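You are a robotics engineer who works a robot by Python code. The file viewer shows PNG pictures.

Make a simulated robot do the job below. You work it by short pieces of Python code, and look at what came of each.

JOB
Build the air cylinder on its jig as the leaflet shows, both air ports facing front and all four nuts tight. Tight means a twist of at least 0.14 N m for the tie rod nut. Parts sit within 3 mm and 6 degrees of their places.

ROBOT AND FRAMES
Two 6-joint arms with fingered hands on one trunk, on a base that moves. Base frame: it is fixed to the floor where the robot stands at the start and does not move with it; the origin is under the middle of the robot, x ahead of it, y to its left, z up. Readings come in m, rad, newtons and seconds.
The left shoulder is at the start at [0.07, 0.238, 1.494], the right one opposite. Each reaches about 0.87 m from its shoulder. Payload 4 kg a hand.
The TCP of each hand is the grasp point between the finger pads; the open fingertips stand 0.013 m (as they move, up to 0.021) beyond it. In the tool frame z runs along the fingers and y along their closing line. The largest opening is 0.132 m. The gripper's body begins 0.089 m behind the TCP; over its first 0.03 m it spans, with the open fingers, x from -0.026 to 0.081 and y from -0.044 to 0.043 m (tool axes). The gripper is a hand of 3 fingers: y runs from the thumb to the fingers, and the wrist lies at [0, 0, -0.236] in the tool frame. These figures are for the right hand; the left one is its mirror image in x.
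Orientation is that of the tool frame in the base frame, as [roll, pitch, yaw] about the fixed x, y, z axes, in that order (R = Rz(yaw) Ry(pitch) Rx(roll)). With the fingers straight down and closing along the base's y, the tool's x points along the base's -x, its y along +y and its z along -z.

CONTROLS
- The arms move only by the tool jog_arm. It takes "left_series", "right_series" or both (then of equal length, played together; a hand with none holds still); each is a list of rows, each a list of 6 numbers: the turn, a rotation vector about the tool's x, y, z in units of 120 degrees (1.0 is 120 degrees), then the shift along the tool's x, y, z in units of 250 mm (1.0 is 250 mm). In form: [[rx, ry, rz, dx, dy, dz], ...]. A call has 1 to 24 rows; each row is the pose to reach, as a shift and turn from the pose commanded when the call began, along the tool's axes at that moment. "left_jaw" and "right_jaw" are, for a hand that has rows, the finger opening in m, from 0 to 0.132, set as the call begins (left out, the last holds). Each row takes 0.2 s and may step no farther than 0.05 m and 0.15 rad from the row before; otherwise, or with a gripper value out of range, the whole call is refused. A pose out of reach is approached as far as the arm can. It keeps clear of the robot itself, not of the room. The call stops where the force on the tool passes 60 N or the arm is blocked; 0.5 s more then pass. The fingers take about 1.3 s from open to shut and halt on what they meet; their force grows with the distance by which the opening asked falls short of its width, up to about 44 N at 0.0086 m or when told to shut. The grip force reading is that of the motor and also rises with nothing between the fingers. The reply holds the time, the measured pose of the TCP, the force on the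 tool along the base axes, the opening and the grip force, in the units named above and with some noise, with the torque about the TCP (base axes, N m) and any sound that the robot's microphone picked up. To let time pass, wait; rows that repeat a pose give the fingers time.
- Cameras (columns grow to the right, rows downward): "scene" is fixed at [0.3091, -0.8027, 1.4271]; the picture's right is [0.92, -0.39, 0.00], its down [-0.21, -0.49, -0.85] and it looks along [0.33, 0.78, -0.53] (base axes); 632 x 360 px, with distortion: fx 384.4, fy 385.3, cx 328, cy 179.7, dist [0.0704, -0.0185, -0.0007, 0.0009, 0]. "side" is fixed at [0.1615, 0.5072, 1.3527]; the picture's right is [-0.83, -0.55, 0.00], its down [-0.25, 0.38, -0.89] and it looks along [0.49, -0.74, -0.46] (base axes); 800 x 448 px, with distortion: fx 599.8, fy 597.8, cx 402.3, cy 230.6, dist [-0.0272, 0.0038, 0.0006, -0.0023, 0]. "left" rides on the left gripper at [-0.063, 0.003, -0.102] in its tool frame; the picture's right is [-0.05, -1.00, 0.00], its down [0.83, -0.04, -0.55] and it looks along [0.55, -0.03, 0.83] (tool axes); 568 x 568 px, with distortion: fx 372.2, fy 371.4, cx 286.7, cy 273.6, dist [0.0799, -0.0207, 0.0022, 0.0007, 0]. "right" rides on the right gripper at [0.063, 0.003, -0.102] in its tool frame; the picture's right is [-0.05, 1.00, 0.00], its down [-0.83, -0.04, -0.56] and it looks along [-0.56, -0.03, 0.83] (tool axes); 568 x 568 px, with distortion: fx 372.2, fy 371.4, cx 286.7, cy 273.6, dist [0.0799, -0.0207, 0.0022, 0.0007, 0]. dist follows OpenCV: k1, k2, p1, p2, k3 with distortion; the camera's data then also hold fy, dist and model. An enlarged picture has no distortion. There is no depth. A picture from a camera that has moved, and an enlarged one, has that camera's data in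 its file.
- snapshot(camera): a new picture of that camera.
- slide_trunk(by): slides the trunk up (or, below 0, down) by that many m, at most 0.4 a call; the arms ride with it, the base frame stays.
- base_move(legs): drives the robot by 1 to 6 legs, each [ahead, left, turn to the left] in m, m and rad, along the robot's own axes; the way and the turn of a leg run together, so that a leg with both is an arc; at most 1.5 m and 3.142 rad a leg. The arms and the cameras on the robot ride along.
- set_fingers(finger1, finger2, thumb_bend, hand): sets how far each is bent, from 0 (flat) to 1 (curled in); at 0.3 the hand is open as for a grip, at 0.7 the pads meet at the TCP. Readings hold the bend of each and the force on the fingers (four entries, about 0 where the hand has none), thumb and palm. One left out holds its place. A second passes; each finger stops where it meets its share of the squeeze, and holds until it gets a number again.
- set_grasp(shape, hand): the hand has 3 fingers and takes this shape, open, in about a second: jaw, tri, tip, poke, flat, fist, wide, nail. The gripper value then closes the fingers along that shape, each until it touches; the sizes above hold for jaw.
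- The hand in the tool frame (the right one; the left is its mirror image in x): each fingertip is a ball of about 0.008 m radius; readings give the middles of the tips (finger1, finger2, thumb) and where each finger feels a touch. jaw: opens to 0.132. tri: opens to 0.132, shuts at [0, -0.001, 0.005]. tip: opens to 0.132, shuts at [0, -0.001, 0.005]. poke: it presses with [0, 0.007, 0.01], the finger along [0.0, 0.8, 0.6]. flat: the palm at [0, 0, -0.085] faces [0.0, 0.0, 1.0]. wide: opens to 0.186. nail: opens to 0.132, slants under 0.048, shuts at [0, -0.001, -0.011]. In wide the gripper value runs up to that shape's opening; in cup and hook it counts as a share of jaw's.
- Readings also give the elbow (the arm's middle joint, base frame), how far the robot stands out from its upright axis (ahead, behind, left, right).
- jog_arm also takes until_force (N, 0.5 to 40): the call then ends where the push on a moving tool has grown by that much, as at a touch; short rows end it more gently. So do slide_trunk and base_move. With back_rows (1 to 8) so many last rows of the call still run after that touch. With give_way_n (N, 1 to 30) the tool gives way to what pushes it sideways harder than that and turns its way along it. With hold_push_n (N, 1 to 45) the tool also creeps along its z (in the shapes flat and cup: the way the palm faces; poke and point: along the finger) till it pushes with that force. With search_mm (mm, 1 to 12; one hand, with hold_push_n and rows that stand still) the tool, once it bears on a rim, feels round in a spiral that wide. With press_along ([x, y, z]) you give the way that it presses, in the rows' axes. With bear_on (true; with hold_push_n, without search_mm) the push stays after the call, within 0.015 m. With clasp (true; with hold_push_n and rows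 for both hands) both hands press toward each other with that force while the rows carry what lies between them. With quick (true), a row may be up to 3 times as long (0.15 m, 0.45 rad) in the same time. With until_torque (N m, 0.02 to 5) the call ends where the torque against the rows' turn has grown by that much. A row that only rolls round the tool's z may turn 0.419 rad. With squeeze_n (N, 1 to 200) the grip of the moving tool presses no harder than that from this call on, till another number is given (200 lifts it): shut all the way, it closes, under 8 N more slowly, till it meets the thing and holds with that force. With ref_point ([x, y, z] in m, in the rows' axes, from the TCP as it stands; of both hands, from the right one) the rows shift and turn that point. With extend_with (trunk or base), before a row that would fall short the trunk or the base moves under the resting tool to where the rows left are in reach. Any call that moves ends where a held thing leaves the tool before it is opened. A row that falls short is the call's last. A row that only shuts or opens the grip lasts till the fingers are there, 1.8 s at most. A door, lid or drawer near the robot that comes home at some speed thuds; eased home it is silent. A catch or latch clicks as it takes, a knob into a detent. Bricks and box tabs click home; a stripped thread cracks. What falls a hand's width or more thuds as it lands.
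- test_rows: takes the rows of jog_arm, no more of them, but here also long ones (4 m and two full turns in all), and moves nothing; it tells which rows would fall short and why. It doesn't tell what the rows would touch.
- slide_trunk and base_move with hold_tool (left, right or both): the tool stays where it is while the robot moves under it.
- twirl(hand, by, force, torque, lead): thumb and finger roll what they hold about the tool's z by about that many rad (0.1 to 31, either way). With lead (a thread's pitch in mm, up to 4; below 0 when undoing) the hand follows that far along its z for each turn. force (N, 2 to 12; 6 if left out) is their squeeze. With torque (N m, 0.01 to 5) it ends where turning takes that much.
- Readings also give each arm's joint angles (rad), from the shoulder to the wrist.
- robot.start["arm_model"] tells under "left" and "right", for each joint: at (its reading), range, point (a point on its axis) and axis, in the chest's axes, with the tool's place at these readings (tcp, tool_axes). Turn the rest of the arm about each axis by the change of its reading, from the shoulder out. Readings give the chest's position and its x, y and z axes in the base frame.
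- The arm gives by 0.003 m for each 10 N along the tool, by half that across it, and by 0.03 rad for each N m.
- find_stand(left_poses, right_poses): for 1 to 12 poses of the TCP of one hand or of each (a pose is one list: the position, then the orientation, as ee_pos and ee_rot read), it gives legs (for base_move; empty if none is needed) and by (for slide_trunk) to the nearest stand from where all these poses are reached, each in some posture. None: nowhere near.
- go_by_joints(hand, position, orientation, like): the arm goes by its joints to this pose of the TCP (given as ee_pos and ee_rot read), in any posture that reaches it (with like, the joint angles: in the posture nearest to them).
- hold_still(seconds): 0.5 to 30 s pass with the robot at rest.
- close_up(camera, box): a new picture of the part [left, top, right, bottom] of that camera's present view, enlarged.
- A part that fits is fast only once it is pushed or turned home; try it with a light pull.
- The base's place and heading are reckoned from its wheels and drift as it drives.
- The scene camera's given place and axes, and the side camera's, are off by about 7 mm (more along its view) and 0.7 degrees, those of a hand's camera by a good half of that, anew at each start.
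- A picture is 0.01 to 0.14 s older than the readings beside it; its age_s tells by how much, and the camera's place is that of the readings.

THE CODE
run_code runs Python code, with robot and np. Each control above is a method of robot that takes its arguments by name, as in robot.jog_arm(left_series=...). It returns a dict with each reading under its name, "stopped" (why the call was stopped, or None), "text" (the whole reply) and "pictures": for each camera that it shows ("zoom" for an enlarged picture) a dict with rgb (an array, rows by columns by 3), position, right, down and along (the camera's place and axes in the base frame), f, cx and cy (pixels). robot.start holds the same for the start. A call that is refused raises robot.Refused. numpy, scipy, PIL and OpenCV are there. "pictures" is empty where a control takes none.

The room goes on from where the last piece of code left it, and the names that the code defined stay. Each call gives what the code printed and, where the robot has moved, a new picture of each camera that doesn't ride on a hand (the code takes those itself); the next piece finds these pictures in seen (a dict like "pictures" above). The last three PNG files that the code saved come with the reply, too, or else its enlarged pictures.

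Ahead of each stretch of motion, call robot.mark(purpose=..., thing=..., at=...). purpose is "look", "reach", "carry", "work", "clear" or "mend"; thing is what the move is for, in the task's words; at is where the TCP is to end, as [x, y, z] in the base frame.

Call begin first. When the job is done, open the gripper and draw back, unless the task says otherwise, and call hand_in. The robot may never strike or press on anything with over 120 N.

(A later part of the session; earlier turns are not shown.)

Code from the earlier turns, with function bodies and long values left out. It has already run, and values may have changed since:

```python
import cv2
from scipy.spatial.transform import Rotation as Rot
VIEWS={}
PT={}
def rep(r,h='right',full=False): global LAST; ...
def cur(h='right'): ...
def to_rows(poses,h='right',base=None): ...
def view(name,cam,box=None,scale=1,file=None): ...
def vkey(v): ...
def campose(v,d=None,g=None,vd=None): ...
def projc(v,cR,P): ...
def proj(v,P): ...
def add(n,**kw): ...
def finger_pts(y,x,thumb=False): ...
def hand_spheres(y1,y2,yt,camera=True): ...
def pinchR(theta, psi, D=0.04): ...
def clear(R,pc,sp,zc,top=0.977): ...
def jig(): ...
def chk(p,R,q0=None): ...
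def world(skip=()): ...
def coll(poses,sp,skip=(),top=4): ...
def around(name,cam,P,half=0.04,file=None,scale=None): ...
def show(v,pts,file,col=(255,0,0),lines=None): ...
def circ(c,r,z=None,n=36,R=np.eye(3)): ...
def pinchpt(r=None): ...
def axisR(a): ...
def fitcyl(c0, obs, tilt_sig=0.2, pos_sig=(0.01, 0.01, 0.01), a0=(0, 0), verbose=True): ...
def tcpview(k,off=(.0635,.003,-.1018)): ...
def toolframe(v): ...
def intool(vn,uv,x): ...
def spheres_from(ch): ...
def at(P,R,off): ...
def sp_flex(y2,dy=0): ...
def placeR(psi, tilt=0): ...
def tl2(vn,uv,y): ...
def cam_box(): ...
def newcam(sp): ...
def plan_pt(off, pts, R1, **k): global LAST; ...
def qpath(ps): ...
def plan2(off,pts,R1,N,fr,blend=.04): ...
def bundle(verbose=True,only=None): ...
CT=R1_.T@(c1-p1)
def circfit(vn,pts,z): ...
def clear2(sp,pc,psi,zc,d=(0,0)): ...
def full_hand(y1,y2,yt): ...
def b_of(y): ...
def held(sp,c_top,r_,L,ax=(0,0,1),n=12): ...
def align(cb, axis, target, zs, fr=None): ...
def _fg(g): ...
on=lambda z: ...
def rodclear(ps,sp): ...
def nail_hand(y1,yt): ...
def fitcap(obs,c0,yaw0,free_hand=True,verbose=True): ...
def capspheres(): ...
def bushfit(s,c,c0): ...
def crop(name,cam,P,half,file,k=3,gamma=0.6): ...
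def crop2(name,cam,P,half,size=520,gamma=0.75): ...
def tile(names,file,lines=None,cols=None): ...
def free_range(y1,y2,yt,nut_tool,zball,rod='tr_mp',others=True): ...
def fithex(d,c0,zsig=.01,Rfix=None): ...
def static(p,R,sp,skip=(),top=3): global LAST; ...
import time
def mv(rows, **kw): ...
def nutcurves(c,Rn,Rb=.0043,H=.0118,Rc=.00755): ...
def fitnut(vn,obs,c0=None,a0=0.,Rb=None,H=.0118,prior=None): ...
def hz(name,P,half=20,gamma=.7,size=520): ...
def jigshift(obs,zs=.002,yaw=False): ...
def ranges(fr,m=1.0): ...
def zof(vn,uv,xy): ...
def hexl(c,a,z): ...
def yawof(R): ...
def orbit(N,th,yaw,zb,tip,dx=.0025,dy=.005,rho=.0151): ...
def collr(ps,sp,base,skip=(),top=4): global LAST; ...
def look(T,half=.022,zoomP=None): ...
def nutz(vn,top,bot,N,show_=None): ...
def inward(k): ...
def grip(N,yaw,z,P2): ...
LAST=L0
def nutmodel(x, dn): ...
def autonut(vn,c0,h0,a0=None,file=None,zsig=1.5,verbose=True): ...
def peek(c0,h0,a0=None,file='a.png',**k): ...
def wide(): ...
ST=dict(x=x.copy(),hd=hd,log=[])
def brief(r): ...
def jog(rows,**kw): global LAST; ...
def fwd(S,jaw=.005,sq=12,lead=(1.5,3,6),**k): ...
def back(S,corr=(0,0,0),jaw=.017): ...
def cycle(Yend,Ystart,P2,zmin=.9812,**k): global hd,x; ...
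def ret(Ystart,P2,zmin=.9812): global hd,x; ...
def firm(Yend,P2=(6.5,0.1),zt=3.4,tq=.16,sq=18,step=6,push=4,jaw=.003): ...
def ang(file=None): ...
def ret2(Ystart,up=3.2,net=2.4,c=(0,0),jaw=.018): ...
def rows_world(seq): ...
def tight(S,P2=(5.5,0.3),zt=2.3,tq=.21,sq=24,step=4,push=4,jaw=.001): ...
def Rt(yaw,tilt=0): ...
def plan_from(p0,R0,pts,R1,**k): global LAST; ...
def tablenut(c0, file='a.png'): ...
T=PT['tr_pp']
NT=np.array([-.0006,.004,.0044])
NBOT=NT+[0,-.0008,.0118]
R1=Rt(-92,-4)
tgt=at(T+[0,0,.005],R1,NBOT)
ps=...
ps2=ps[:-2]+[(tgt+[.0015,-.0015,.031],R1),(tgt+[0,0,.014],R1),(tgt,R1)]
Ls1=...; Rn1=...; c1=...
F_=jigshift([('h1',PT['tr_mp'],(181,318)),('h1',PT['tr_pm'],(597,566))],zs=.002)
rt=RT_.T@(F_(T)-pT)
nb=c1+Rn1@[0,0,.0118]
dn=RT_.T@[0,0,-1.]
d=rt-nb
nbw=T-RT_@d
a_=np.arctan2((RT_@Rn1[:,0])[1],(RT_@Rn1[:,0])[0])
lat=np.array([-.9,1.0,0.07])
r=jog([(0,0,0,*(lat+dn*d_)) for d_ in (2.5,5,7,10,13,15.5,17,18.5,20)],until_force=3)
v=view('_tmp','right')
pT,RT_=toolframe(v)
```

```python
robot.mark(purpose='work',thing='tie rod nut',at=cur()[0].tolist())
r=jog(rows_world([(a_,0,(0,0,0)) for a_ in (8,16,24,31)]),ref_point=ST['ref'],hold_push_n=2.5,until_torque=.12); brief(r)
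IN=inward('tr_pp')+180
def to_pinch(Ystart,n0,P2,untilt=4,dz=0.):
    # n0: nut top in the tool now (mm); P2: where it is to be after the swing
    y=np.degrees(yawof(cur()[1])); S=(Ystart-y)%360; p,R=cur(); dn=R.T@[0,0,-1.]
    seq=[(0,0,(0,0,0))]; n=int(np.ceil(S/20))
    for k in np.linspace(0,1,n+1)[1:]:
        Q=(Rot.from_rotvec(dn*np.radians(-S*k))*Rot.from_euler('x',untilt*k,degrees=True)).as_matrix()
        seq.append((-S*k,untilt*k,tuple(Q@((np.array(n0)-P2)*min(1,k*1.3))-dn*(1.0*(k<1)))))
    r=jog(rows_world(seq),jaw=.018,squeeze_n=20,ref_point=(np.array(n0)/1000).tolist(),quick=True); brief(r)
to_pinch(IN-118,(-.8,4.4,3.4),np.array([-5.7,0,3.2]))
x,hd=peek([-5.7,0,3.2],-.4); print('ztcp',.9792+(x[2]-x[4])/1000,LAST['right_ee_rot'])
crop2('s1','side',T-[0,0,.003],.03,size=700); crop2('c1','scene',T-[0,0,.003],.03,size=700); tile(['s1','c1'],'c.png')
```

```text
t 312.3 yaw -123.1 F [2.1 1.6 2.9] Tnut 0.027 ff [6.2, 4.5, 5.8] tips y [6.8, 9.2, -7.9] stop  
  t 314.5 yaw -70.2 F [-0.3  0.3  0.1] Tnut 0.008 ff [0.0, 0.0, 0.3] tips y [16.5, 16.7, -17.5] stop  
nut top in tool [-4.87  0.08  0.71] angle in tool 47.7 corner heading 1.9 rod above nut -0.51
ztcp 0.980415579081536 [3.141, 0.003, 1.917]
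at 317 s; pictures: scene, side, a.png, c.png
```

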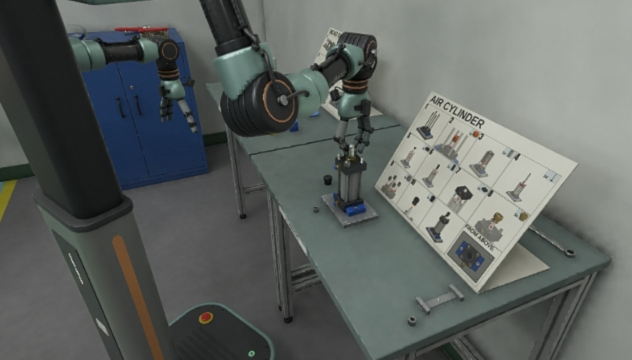

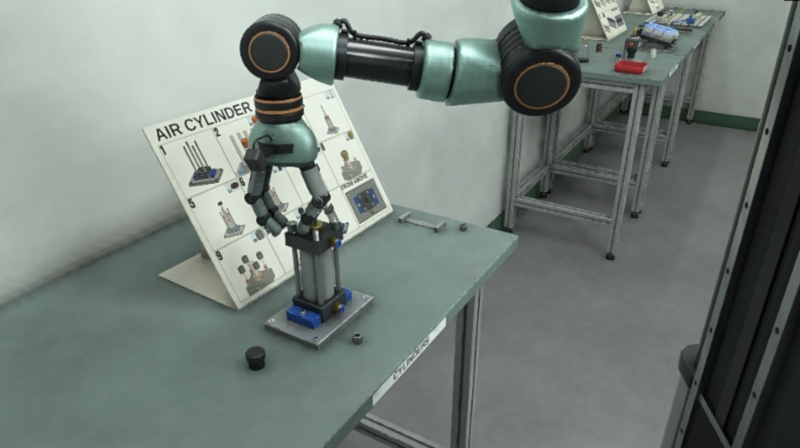

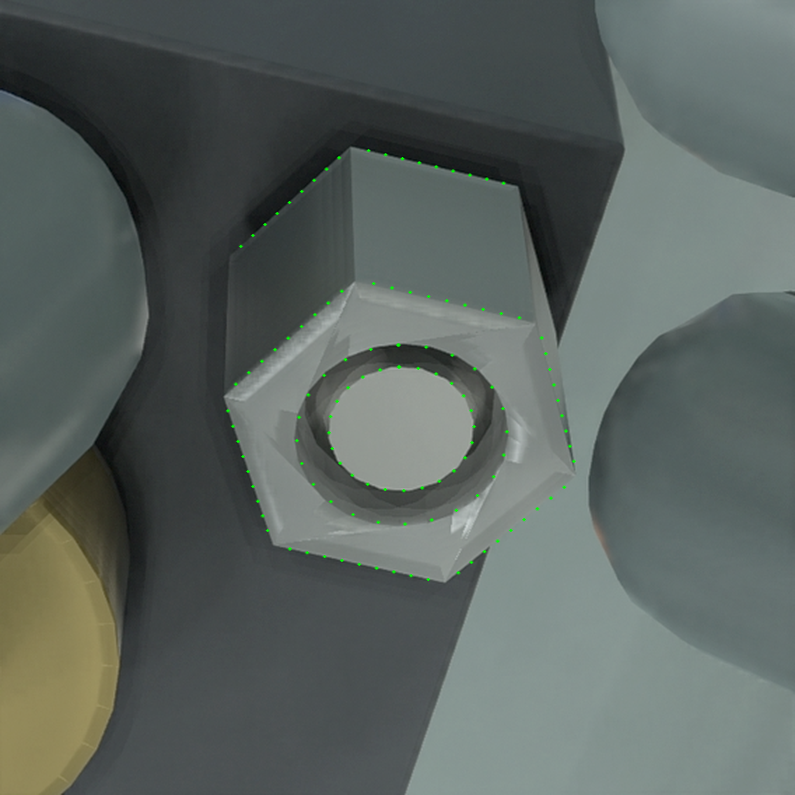

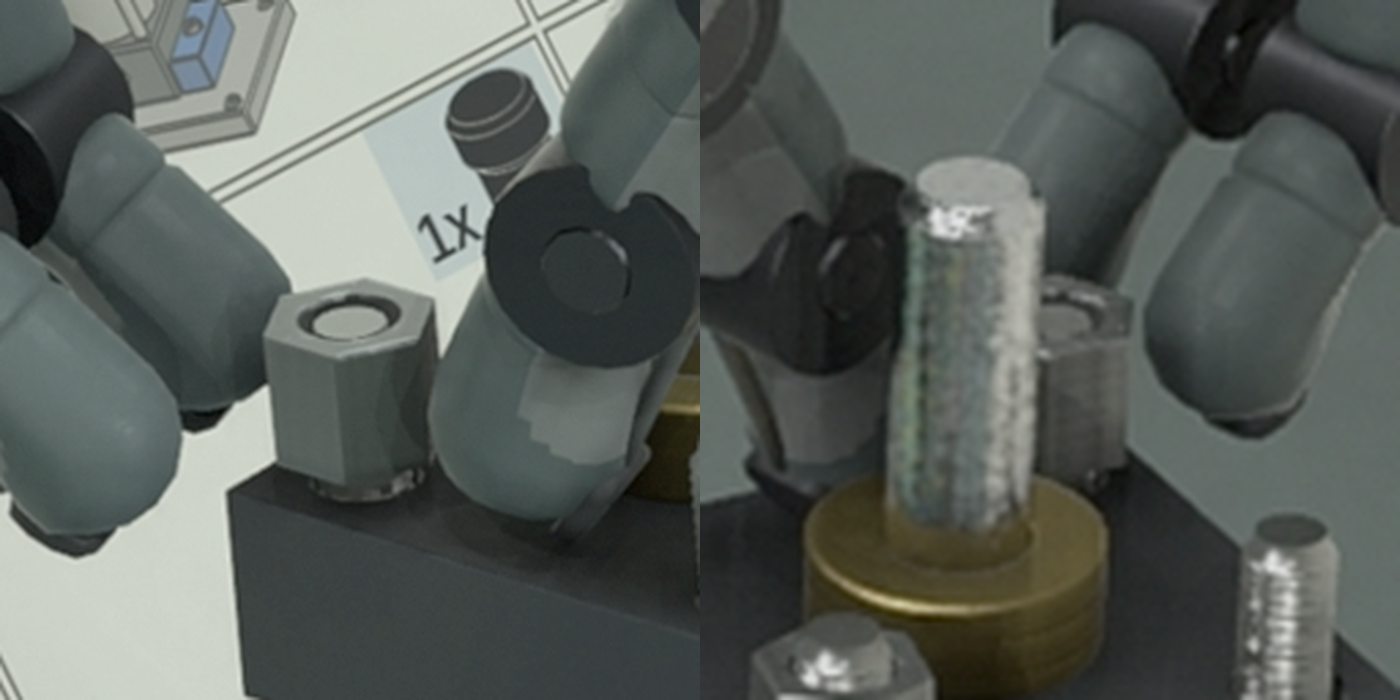

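```python
def fwd(S,c=(0,0,0),jaw=.005,sq=12,lead=(1.5,3,6),**k):
    n=int(np.ceil((S-lead[-1])/25.5)); A=np.r_[lead,np.linspace(lead[-1],S,n+1)[1:]]
    return jog([(0,0,a_,c[0],c[1],c[2]+a_/360*1.25) for a_ in A],jaw=jaw,ref_point=ST['ref'],squeeze_n=sq,quick=True,**k)
def cycle(Yend,Ystart,P2,zmin=.9812,depth=2.8,pre=False,**k):
    global x,hd
    y=np.degrees(yawof(cur()[1])); S=(y-Yend)%360; ztcp=.9792+(x[2]-x[4])/1000
    want=max(.9792-x[4]/1000-.0003+depth/1000,zmin); c=np.array([x[0]-P2[0],x[1]-P2[1],(ztcp-S/360*.00125-want)*1000])
    c1=c if pre else 0*c; c2=0*c if pre else c*.6
    ST['ref']=[(x[0]-c1[0])/1000,(x[1]-c1[1])/1000,0]
    r=fwd(S,c1,**k); F=np.array(r['right_force']); d=-(cur()[1]@np.array(ST['ref'])); Tn=r['right_ft_torque'][2]+d[0]*F[1]-d[1]*F[0]; ff=r['right_finger forces']
    if Tn>.11 or LAST['stopped'] or np.linalg.norm(F)>7: brief(r); return False
    y=np.degrees(yawof(cur()[1])); back((Ystart-y)%360,c2)
    x0,h0=x,hd; x,hd=peek(x[:3]-c1-c2,x[4]+.25,verbose=False)
    d=(h0-hd)%60; est=(x[4]-x0[4])/1.25*360; turn=d+60*round((est-d)/60); ST['log'].append(turn)
    print('t',LAST['clock'],'Tn',round(Tn,3),'F',F,'grip',ff[0],ff[1],ff[4],'| nut',x[:3].round(1),'ang',round(x[3]%60),'head',round(hd),'rod above',round(x[4],2),'turn',round(turn),'ztcp',round(.9792+(x[2]-x[4])/1000,4),'ff',max(LAST['right_finger forces']))
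    return max(LAST['right_finger forces'])<1.0 and not LAST['stopped'] and abs(x[4]-x0[4]-.25)<.45
ST['log']=[]
ok=cycle(IN-201,IN-117,(-5.7,0),pre=True)
if ok: ok=cycle(IN-201,IN-117,(-5.7,0))
```

```text
t 323.5 Tn 0.005 F [2.1 1.9 0.1] grip 0.0 6.2 8.1 | nut [-6.9  1.4  3.8] ang 49 head 1 rod above -0.3 turn 61 ztcp 0.9833 ff 0.1
t 327.2 Tn 0.002 F [-0.5  0.   0.2] grip 0.0 4.3 5.0 | nut [-5.8 -0.9  2.9] ang 48 head 2 rod above -0.09 turn 59 ztcp 0.9822 ff 0.1
at 327 s; pictures: scene, side, a.png
```

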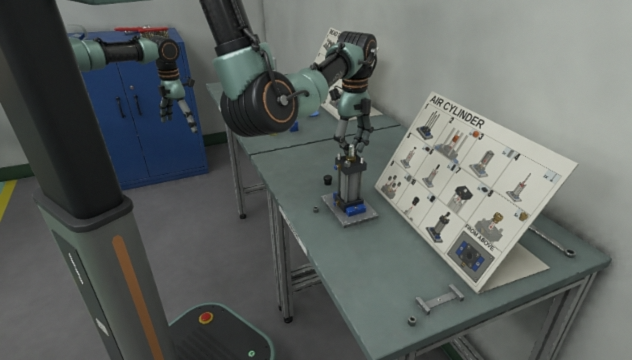

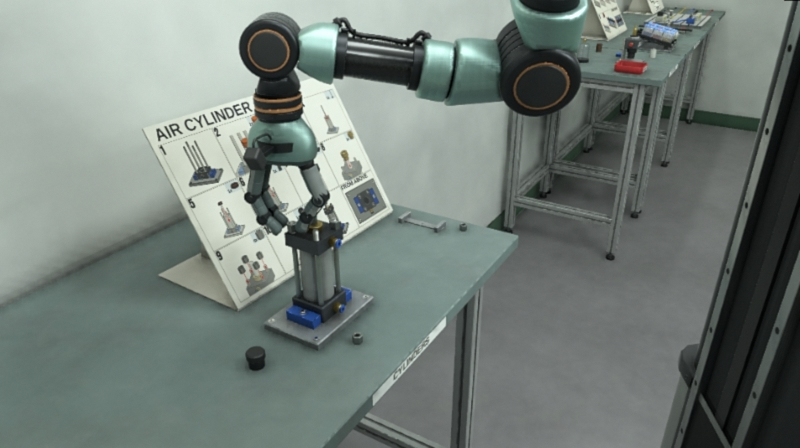

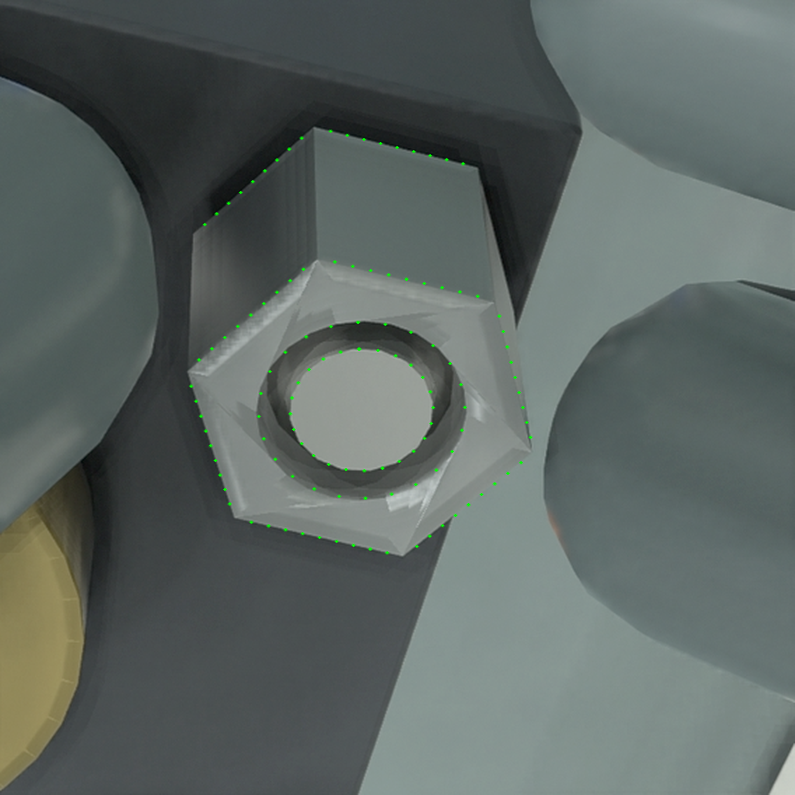

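```python
def fwd(S,c=(0,0,0),jaw=.005,sq=12,lead=(1.5,3,6),**k):
    n=int(np.ceil((S-lead[-1])/25.5)); A=np.r_[lead,np.linspace(lead[-1],S,n+1)[1:]]
    return jog([(0,0,a_,c[0],c[1],c[2]+a_/360*1.25) for a_ in A],jaw=jaw,ref_point=ST['ref'],squeeze_n=sq,quick=True,**k)
ok=cycle(IN-203,IN-117,(-5.7,0),lead=(-1.5,-2.5,-2.5,-1),pre=False)
```

```text
t 331.1 Tn 0.028 F [ 0.7  3.4 -0.1] grip 0.1 5.2 8.4 | nut [-5.9 -0.3  2.6] ang 56 head 54 rod above 0.15 turn 68 ztcp 0.9816 ff 0.1
at 331 s; pictures: scene, side, a.png
```

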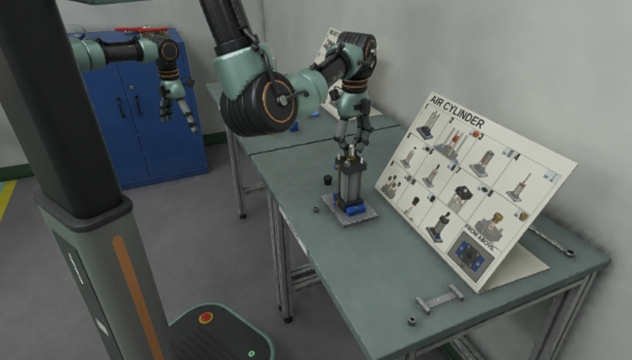

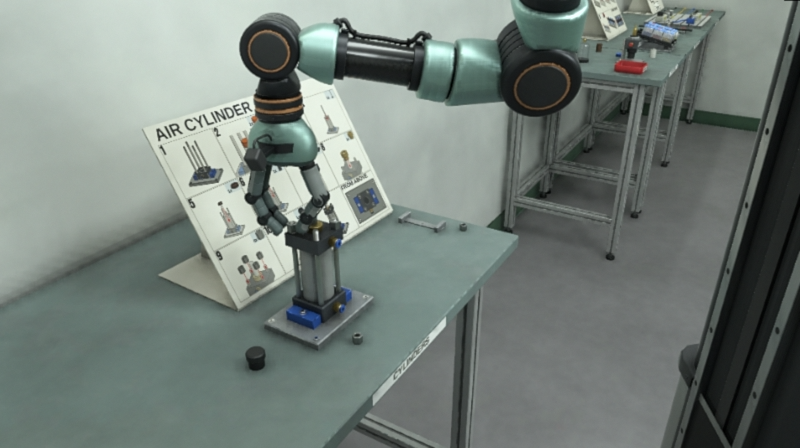

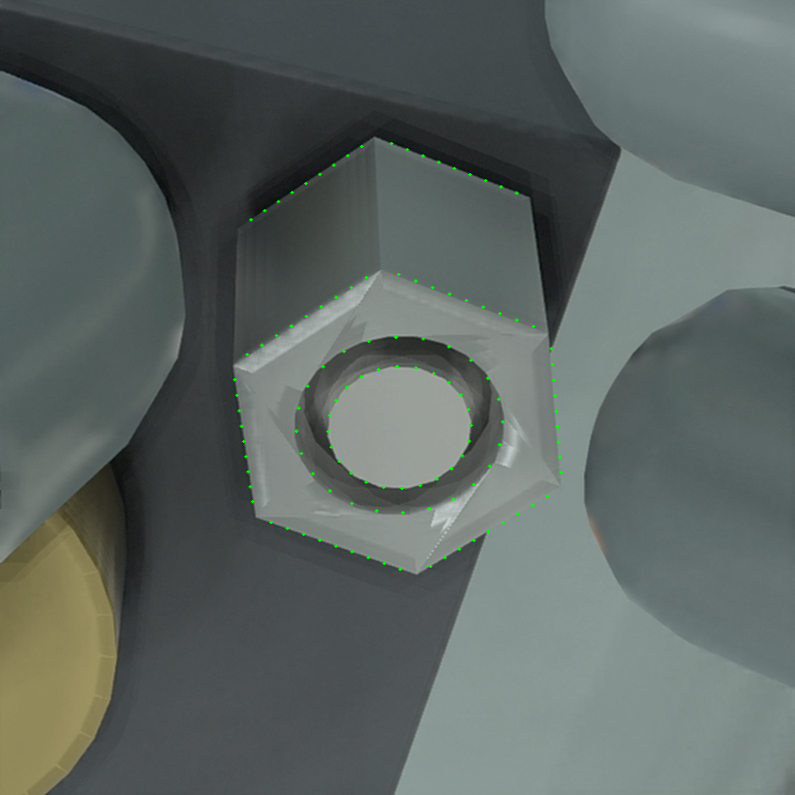

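```python
for i in range(2):
    ok=cycle(IN-203,IN-117,(-5.7,0),lead=(-1.5,-2.5,-2.5,-1),pre=False)
    if not ok: break
```

```text
t 334.8 Tn 0.034 F [1.5 3.1 0.4] grip 0.0 5.9 8.5 | nut [-5.1 -0.2  2.7] ang 41 head 9 rod above 0.54 turn 105 ztcp 0.9814 ff 0.1
t 340.8 Tn 0.048 F [ 1.5  2.2 -1.4] grip 0.1 5.5 8.4 | nut [-5.   0.7  3.3] ang 49 head 1 rod above 0.75 turn 68 ztcp 0.9818 ff 0.1
at 341 s; pictures: scene, side, a.png
```

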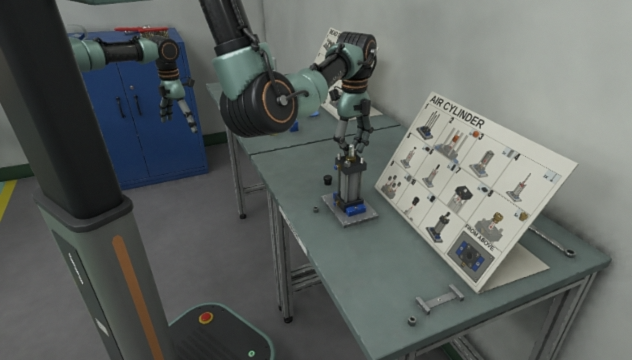

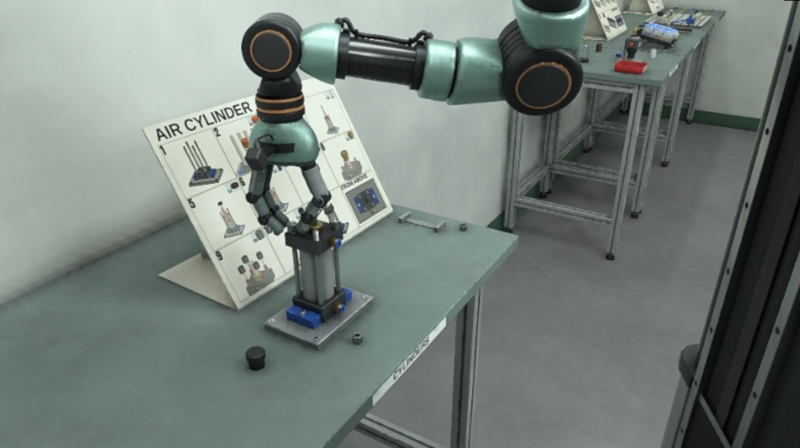

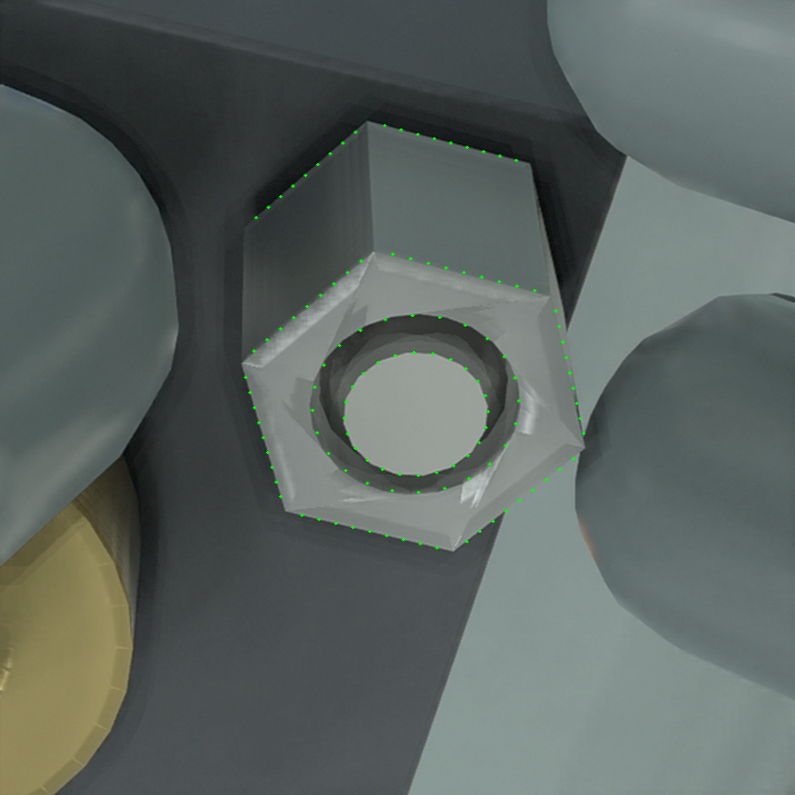

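```python
def fastnut(vn,c0,h0,zsig=1.5,rng=2.5):
    v=VIEWS[vn]; pT,RT_=toolframe(v); dn=RT_.T@[0,0,-1.]; sc=v['scale']; I=np.asarray(v['rgb']).astype('float32').mean(2)
    # tool mm -> pixel, fitted as a homography of space (the enlarged picture has no distortion)
    X=np.array(c0)+np.array([[a,b,c] for a in(-9,0,9) for b in(-9,0,9) for c in(-5,4,14)]); u=(proj(v,X/1000@RT_.T+pT)+.5)/sc-.5; Xh=np.c_[X,np.ones(len(X))]
    A=np.vstack([np.c_[Xh,0*Xh,-u[:,:1]*X],np.c_[0*Xh,Xh,-u[:,1:]*X]]); m=np.linalg.lstsq(A,np.r_[u[:,0],u[:,1]],rcond=None)[0]; M=np.r_[m,1].reshape(3,4)
    def pr(P): q=P@M[:,:3].T+M[:,3]; return q[...,:2]/q[...,2:]
    ex=np.array([1.,0,0])-dn*dn[0]; ex/=np.linalg.norm(ex); ey=np.cross(dn,ex); E=np.array([ex,ey])
    def grads(s):
        B=cv2.GaussianBlur(I,(0,0),s); return cv2.Sobel(B,cv2.CV_32F,1,0)*s/8,cv2.Sobel(B,cv2.CV_32F,0,1)*s/8
    def edge(P,Tn,Gs):
        U_=pr(P); t=pr(P+.1*Tn)-U_; t/=np.linalg.norm(t,axis=-1,keepdims=True); sh=U_.shape[:-1]; ux=U_[...,0].reshape(sh[0],-1).astype('float32'); uy=U_[...,1].reshape(sh[0],-1).astype('float32')
        g=[cv2.remap(g_,ux,uy,cv2.INTER_LINEAR).reshape(sh) for g_ in Gs]; return np.sqrt(np.abs(g[0]*t[...,1]-g[1]*t[...,0]))
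    tt=np.linspace(.1,.9,9); b=np.linspace(0,2*np.pi,48,endpoint=False); O=np.c_[np.cos(b),np.sin(b)]@E; OT=np.c_[-np.sin(b),np.cos(b)]@E
    def score(Xs,Gs,bore):
        a=np.radians(Xs[:,3:4])+np.arange(7)*np.pi/3; V=7.55*np.stack([np.cos(a),np.sin(a)],-1)@E; D=V[:,1:]-V[:,:-1]
        P=Xs[:,None,None,:3]+V[:,:-1,None]+D[:,:,None]*tt[:,None]; Tn=np.broadcast_to(D[:,:,None]/7.55,P.shape); far=((V[:,1:]+V[:,:-1])[...,0]>4)
        s=edge(P,Tn,Gs).sum((1,2))+(edge(P+dn*11.8,Tn,Gs).sum(2)*far).sum(1)*2.4/far.sum(1)
        if bore: P=Xs[:,None,:3]+4.3*O; s=s+.5*edge(P,np.broadcast_to(OT,P.shape),Gs).sum(1)
        return s-.5*((Xs[:,2]-c0[2])/zsig)**2
    G1,G2=grads(5),grads(1.5); g=np.arange(-rng,rng+.01,.5)
    Xs=np.array([[c0[0]+i,c0[1]+j,c0[2],a] for i in g for j in g for a in range(0,60,6)],float); s=score(Xs,G1,False)
    ray_=np.r_[(CT*1000-c0)/(CT*1000-c0)[2],0]; B=np.array([[1,0,0,0],[0,1,0,0],3*ray_,[0,0,0,9.]]); PAT=np.array(np.meshgrid(*[[-1,0,1]]*4)).reshape(4,-1).T@B; res=[]
    for x_ in Xs[np.argsort(-s)[:3]]:
        for Gs,st in ((G1,.3),(G1,.2),(G2,.15),(G2,.1),(G2,.1),(G2,.05),(G2,.05),(G2,.025)):
            C=x_+PAT*st; s_=score(C,Gs,h0<.5); x_=C[s_.argmax()]
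        res.append((s_.max(),x_))
    x_=max(res,key=lambda a:a[0])[1]; hs=np.arange(h0-.9,h0+.9,.02); P=x_[:3]-hs[:,None,None]*dn+2.98*O
    x_=np.r_[x_,hs[edge(P,np.broadcast_to(OT,P.shape),G2).sum(1).argmax()]]
    return x_,(np.degrees(np.arctan2(RT_[1,0],RT_[0,0]))-x_[3])%60
t0=time.time(); print(fastnut('h1z',np.array([-5.7,0,2.8]),.7),time.time()-t0); print(x,hd)
_v=view('_tmp','right'); _pT,_RT=toolframe(_v); _ref=dict(v=_v,pT=_pT,RT=_RT)
def peek(c0,h0,a0=None,file=None,verbose=True,zsig=1.5,rng=2.5):
    c0=np.array(c0,float); u=(proj(_ref['v'],_ref['pT']+_ref['RT']@(c0/1000+[0,0,.002]))+.5)/_ref['v']['scale']; x0,y0=np.clip(u-48,0,568-96)
    v=view('h1z','right',[x0,y0,x0+96,y0+96],1.0); w=dict(v); w['rgb']=(255*(np.arange(256)/255.)**.7).astype('uint8')[np.asarray(v['rgb'])]; w['scale']=1.4; VIEWS['h1z']=w
    x_,h_=fastnut('h1z',c0,h0,zsig,rng)
    if verbose: print('nut top in tool',x_[:3].round(2),'angle in tool',round(x_[3]%60,1),'corner heading',round(h_,1),'rod above nut',round(x_[4],2),'ztcp',round(.9792+(x_[2]-x_[4])/1000,4))
    if file: overlay(x_,file)
    return x_,h_
def overlay(x_,file='a.png'):
    pT,RT_=toolframe(VIEWS['h1z']); Cs,bo,ro=nutmodel(x_,RT_.T@[0,0,-1.]); show('h1z',[],file,lines=[C@RT_.T+pT for C in Cs+[bo[::2],ro[::2]]])
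t0=time.time(); x,hd=peek([-5.7,0,2.8],.7,file='a.png'); print(time.time()-t0)
```

```text
(array([-4.9752,  0.7282,  3.25  , 49.125 ,  0.72  ]), np.float64(1.0489438982392443)) 0.18966150283813477
[-5.0133  0.7175  3.323  49.1282  0.75  ] 1.0457636900708849
nut top in tool [-4.98  0.73  3.25] angle in tool 48.9 corner heading 1.3 rod above nut 0.72 ztcp 0.9817
2.5123980045318604
at 341 s; pictures: a.png
```

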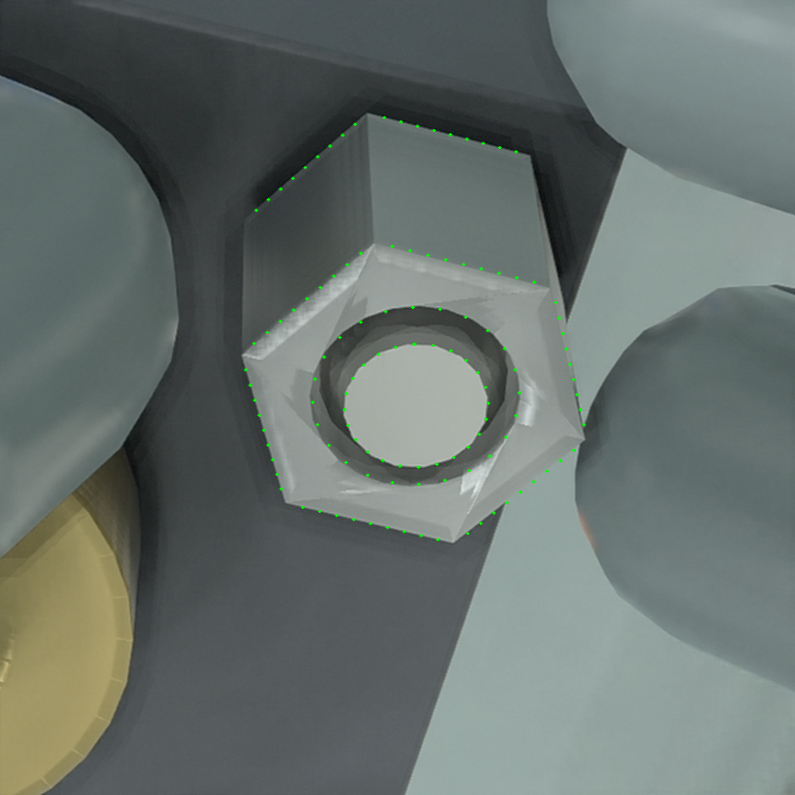

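```python
for i in range(9):
    ok=cycle(IN-201,IN-117.5,(-5.7,0),lead=(-1.5,-2.5,-2.5,-1))
    if not ok or x[4]>2.72: break
overlay(x)
```

```text
t 344.5 Tn 0.012 F [ 0.2  0.6 -0.6] grip 0.1 4.7 5.6 | nut [-5.   0.   2.1] ang 46 head 5 rod above 0.97 turn 57 ztcp 0.9804 ff 0.1
t 348.2 Tn 0.029 F [ 2.3  0.8 -1.1] grip 0.0 6.2 8.0 | nut [-6.3  0.1  3.2] ang 49 head 1 rod above 1.18 turn 64 ztcp 0.9812 ff 0.1
t 351.8 Tn 0.031 F [-0.7 -0.1  1.7] grip 0.1 7.9 8.0 | nut [-5.8  0.4  3.2] ang 50 head 0 rod above 1.37 turn 61 ztcp 0.981 ff 0.1
t 356.0 Tn 0.01 F [-0.1  0.   2.1] grip 0.0 5.3 5.8 | nut [-5.4 -0.4  3.1] ang 48 head 1 rod above 1.56 turn 59 ztcp 0.9807 ff 0.1
t 359.7 Tn 0.043 F [1.4 3.2 0.4] grip 0.0 5.8 8.4 | nut [-6.3  0.2  3.7] ang 48 head 2 rod above 1.77 turn 60 ztcp 0.9811 ff 0.0
t 363.3 Tn 0.035 F [ 1.1  1.4 -0.2] grip 0.0 6.3 7.3 | nut [-5.6 -0.6  4.7] ang 50 head 60 rod above 1.98 turn 62 ztcp 0.9819 ff 0.0
t 367.1 Tn 0.033 F [0.7 2.7 0.2] grip 0.0 6.0 8.7 | nut [-5.8  0.4  3.9] ang 48 head 2 rod above 2.17 turn 58 ztcp 0.9809 ff 0.0
t 370.8 Tn 0.009 F [-1.4  2.9  0.1] grip 0.0 5.4 7.9 | nut [-6.1  0.9  3.8] ang 46 head 4 rod above 2.38 turn 58 ztcp 0.9806 ff 0.1
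t 374.6 Tn -0.011 F [-0.2  3.5 -0.1] grip 0.1 5.9 8.8 | nut [-5.2 -0.6  4.7] ang 48 head 2 rod above 2.57 turn 62 ztcp 0.9813 ff 0.1
at 375 s; pictures: scene, side, a.png
```

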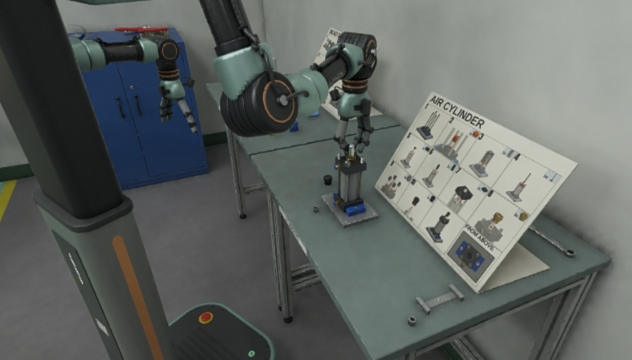

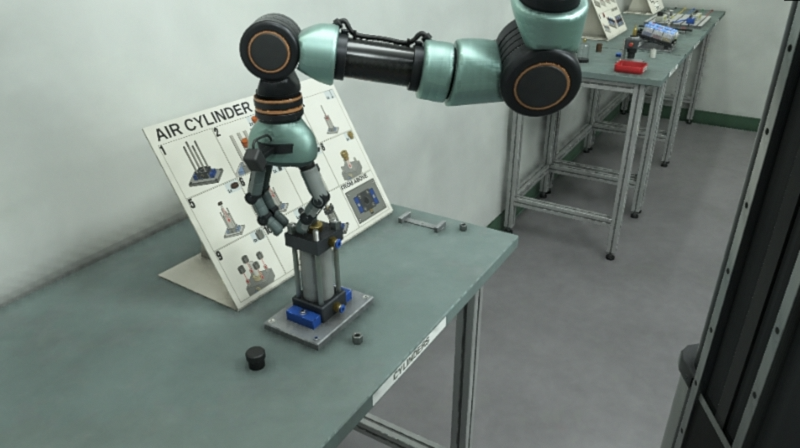

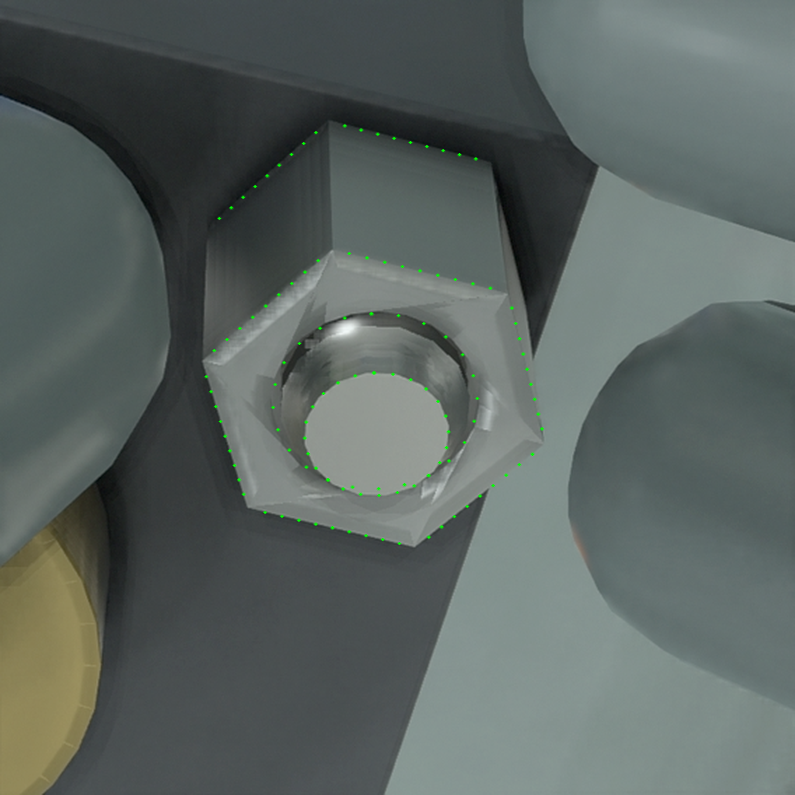

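```python
for i in range(2):
    ok=cycle(IN-198,IN-124,(-5.7,0),zmin=.9809)
    if not ok: break
overlay(x)
```

```text
t 377.9 Tn 0.029 F [1.1 2.4 1.3] grip 0.0 6.0 8.3 | nut [-6.   0.6  4.1] ang 37 head 7 rod above 2.74 turn 55 ztcp 0.9805 ff 0.1
t 381.0 Tn 0.047 F [-1.2  0.5  0. ] grip 0.0 6.8 7.9 | nut [-6.  -0.6  4.5] ang 41 head 3 rod above 2.95 turn 64 ztcp 0.9808 ff 0.1
at 381 s; pictures: scene, side, a.png
```

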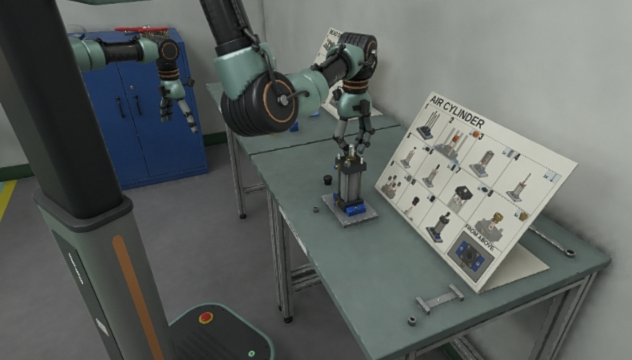

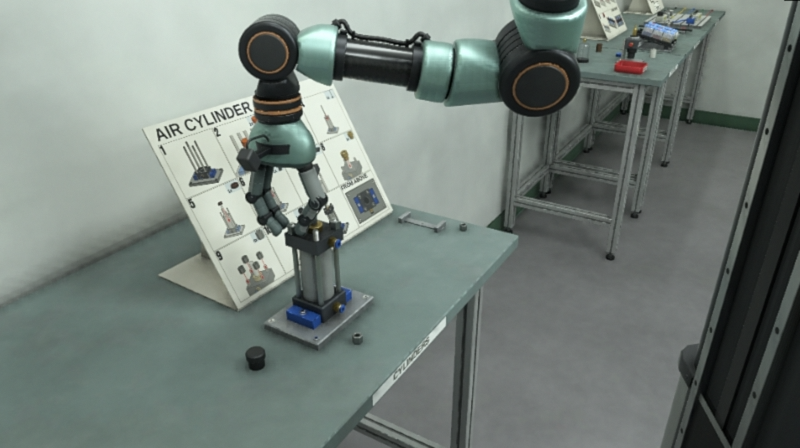

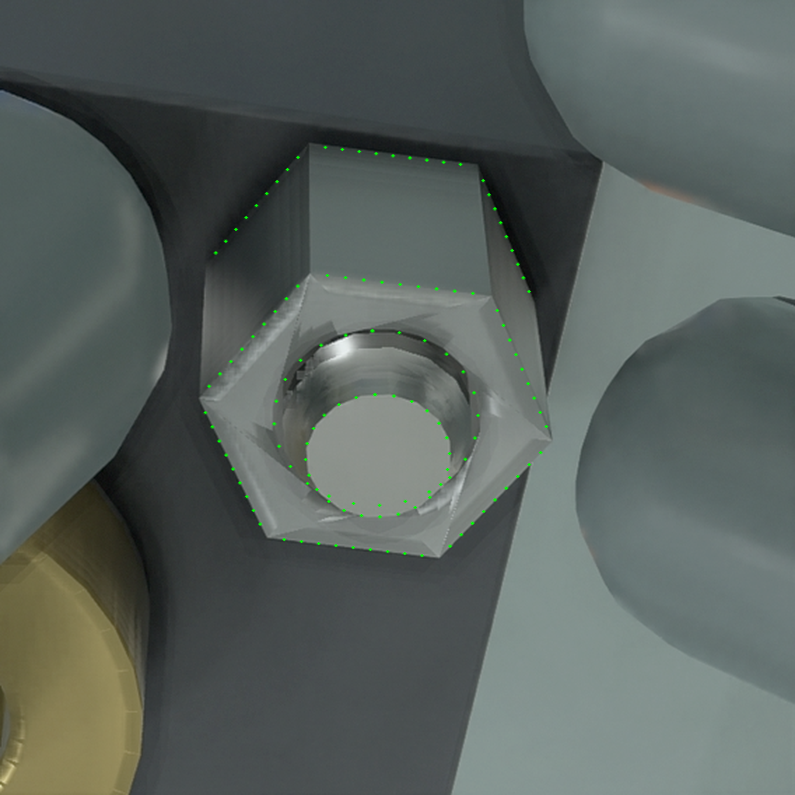

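```python
ok=cycle(IN-198,IN-130,(-5.7,0),zmin=.9803)
overlay(x)
```

```text
t 384.2 Tn 0.038 F [-1.4  0.9 -0.1] grip 0.1 5.9 8.2 | nut [-6.2 -0.1  3.9] ang 24 head 13 rod above 3.1 turn 49 ztcp 0.98 ff 0.1
at 384 s; pictures: scene, side, a.png
```

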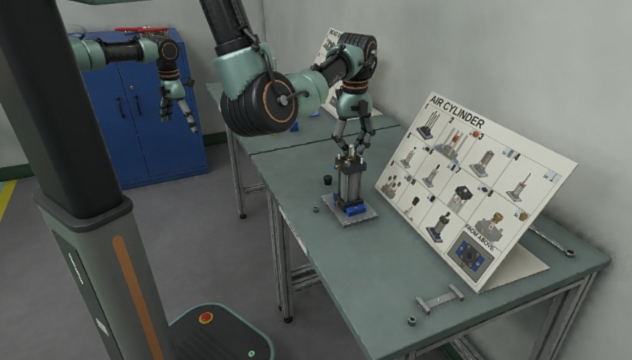

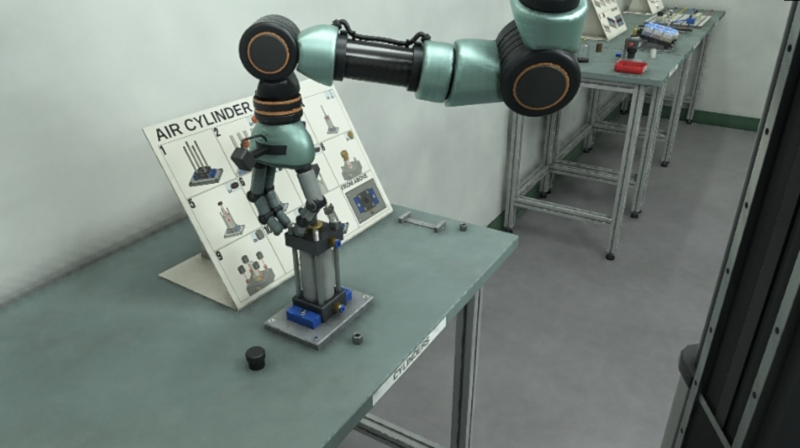

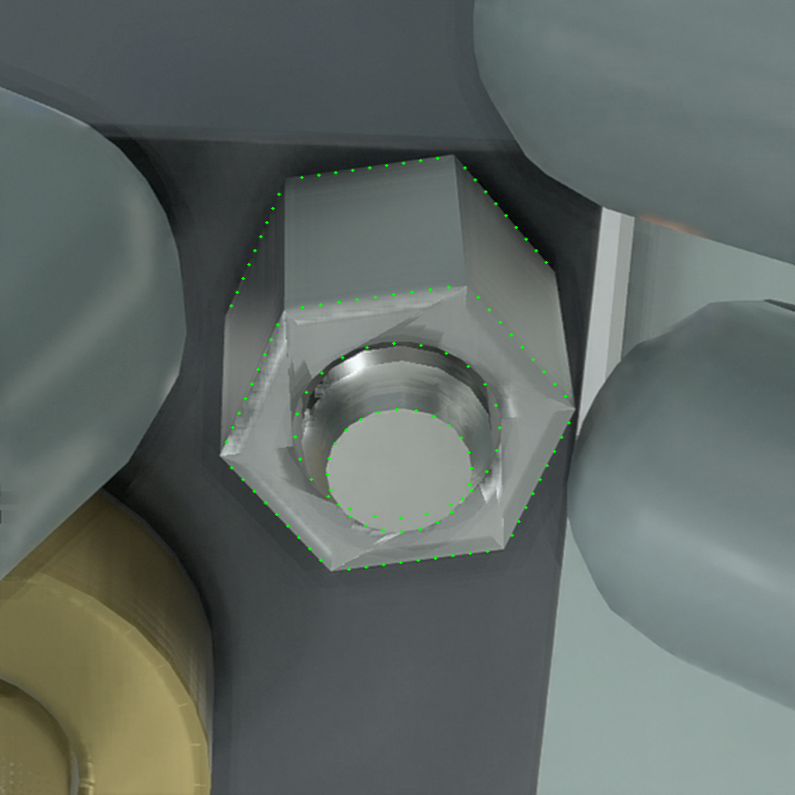

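```python
Tn=tight(70,P2=(-5.8,0.1),zt=3.3,tq=.22,sq=21,step=6,push=4,jaw=.002)
x,hd=peek([-5.8,0.3,2.8],3.3,file='a.png',zsig=.7)
view('h1','right',[130,110,440,420],1.4,'b.png')
crop2('s1','side',T-[0,0,.003],.03,size=700); crop2('c1','scene',T-[0,0,.003],.03,size=700); tile(['s1','c1'],'c.png')
```

```text
t 389.9 yaw -128.0 F [8.1 0.9 0.2] Tnut 0.036 ff [0.0, 6.8, 0.0] tips y [1.1, 4.5, -1.8] stop stopped in row 11 (right hand): the torque grew by the amount asked; t 
   T [0.02, -0.05, 0.07] touch [None, [-0.0134, -0.0002, 0.0024], None] gf 21.4 tips [[0.0118, 0.0011, 0.0013], [-0.0123, 0.0045, 0.0032], [-0.0002, -0.0018, 0.0013]] [0.7148, -0.0223, 0.9783]
nut top in tool [-3.34 -0.63  1.98] angle in tool 30.4 corner heading 21.5 rod above nut 2.62 ztcp 0.9786
at 390 s; pictures: scene, side, a.png, b.png, c.png
```

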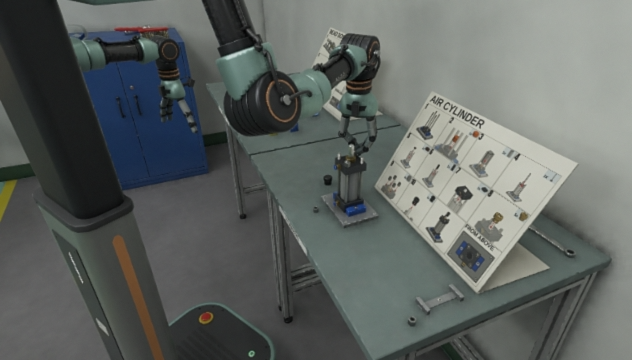

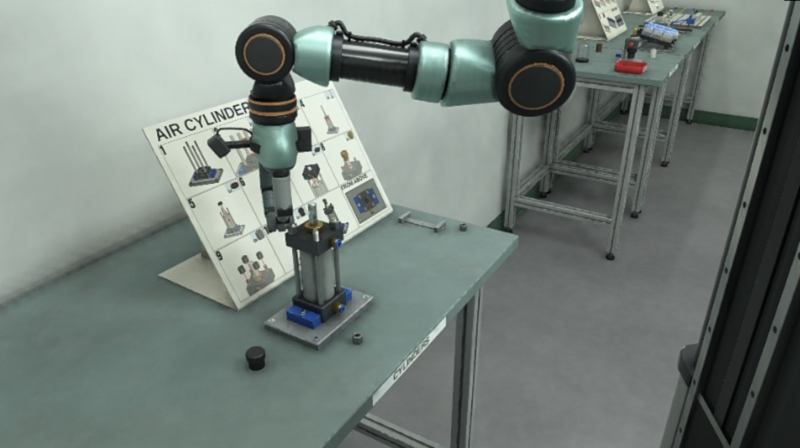

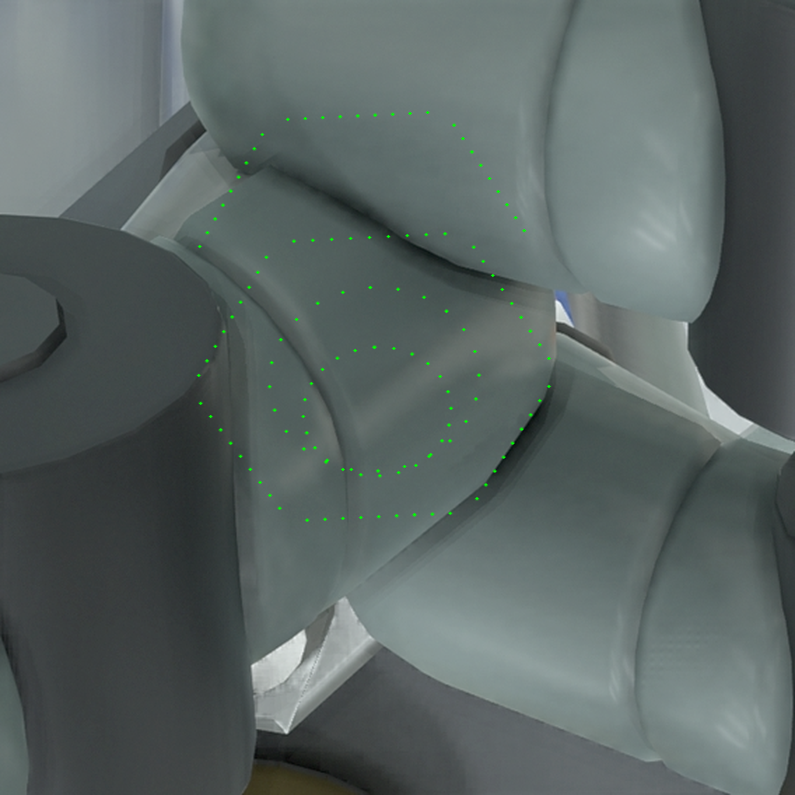

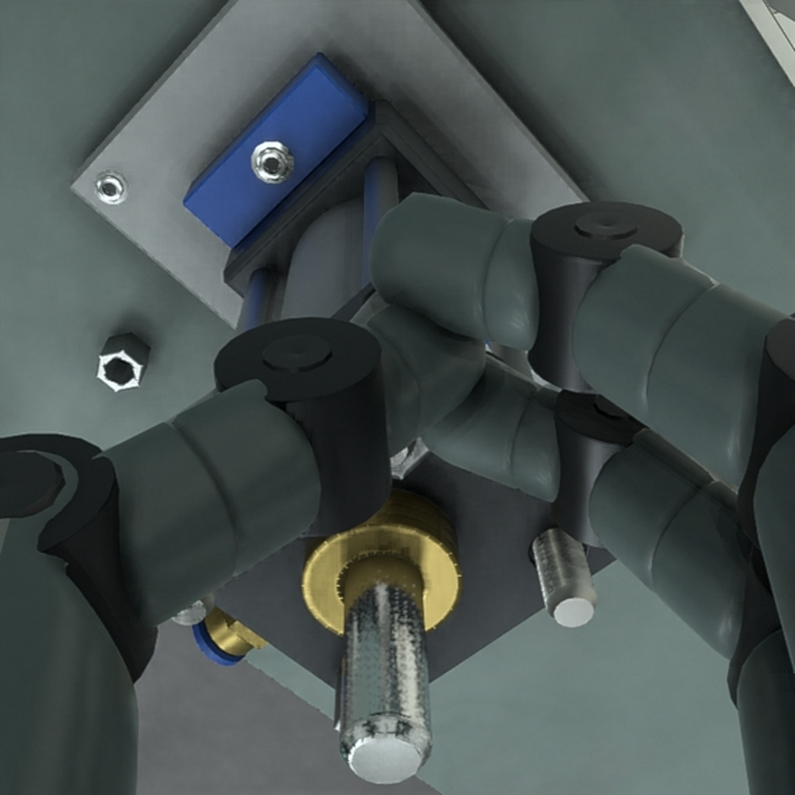

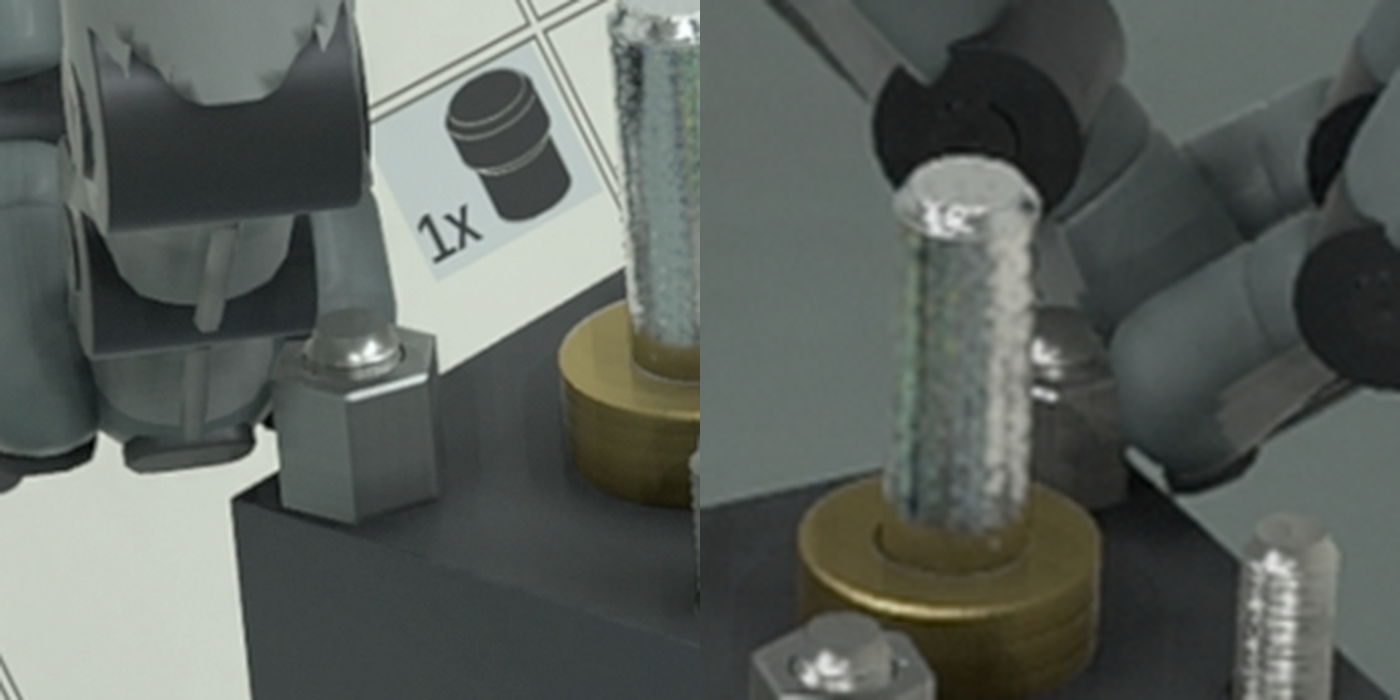

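```python
crop2('s2','side',T-[0,0,.008],.012,size=900); show('s2',[],'a.png')
nutz('s1',[(348,402),(437,362),(278,383)],[(355,521),(438,496),(280,506)],T)
p,R=cur(); print(R.T@(T-[0,0,.0031]-p)*1000, LAST['right_joint angles'])
```

```text
bottom z 0.96424 corner 9.8 rms 4.6
[-13.475   -8.9872   1.5864] [-0.094, 0.368, 0.0, 1.841, 0.353, -1.693, 1.29]
at 390 s; pictures: a.png
```

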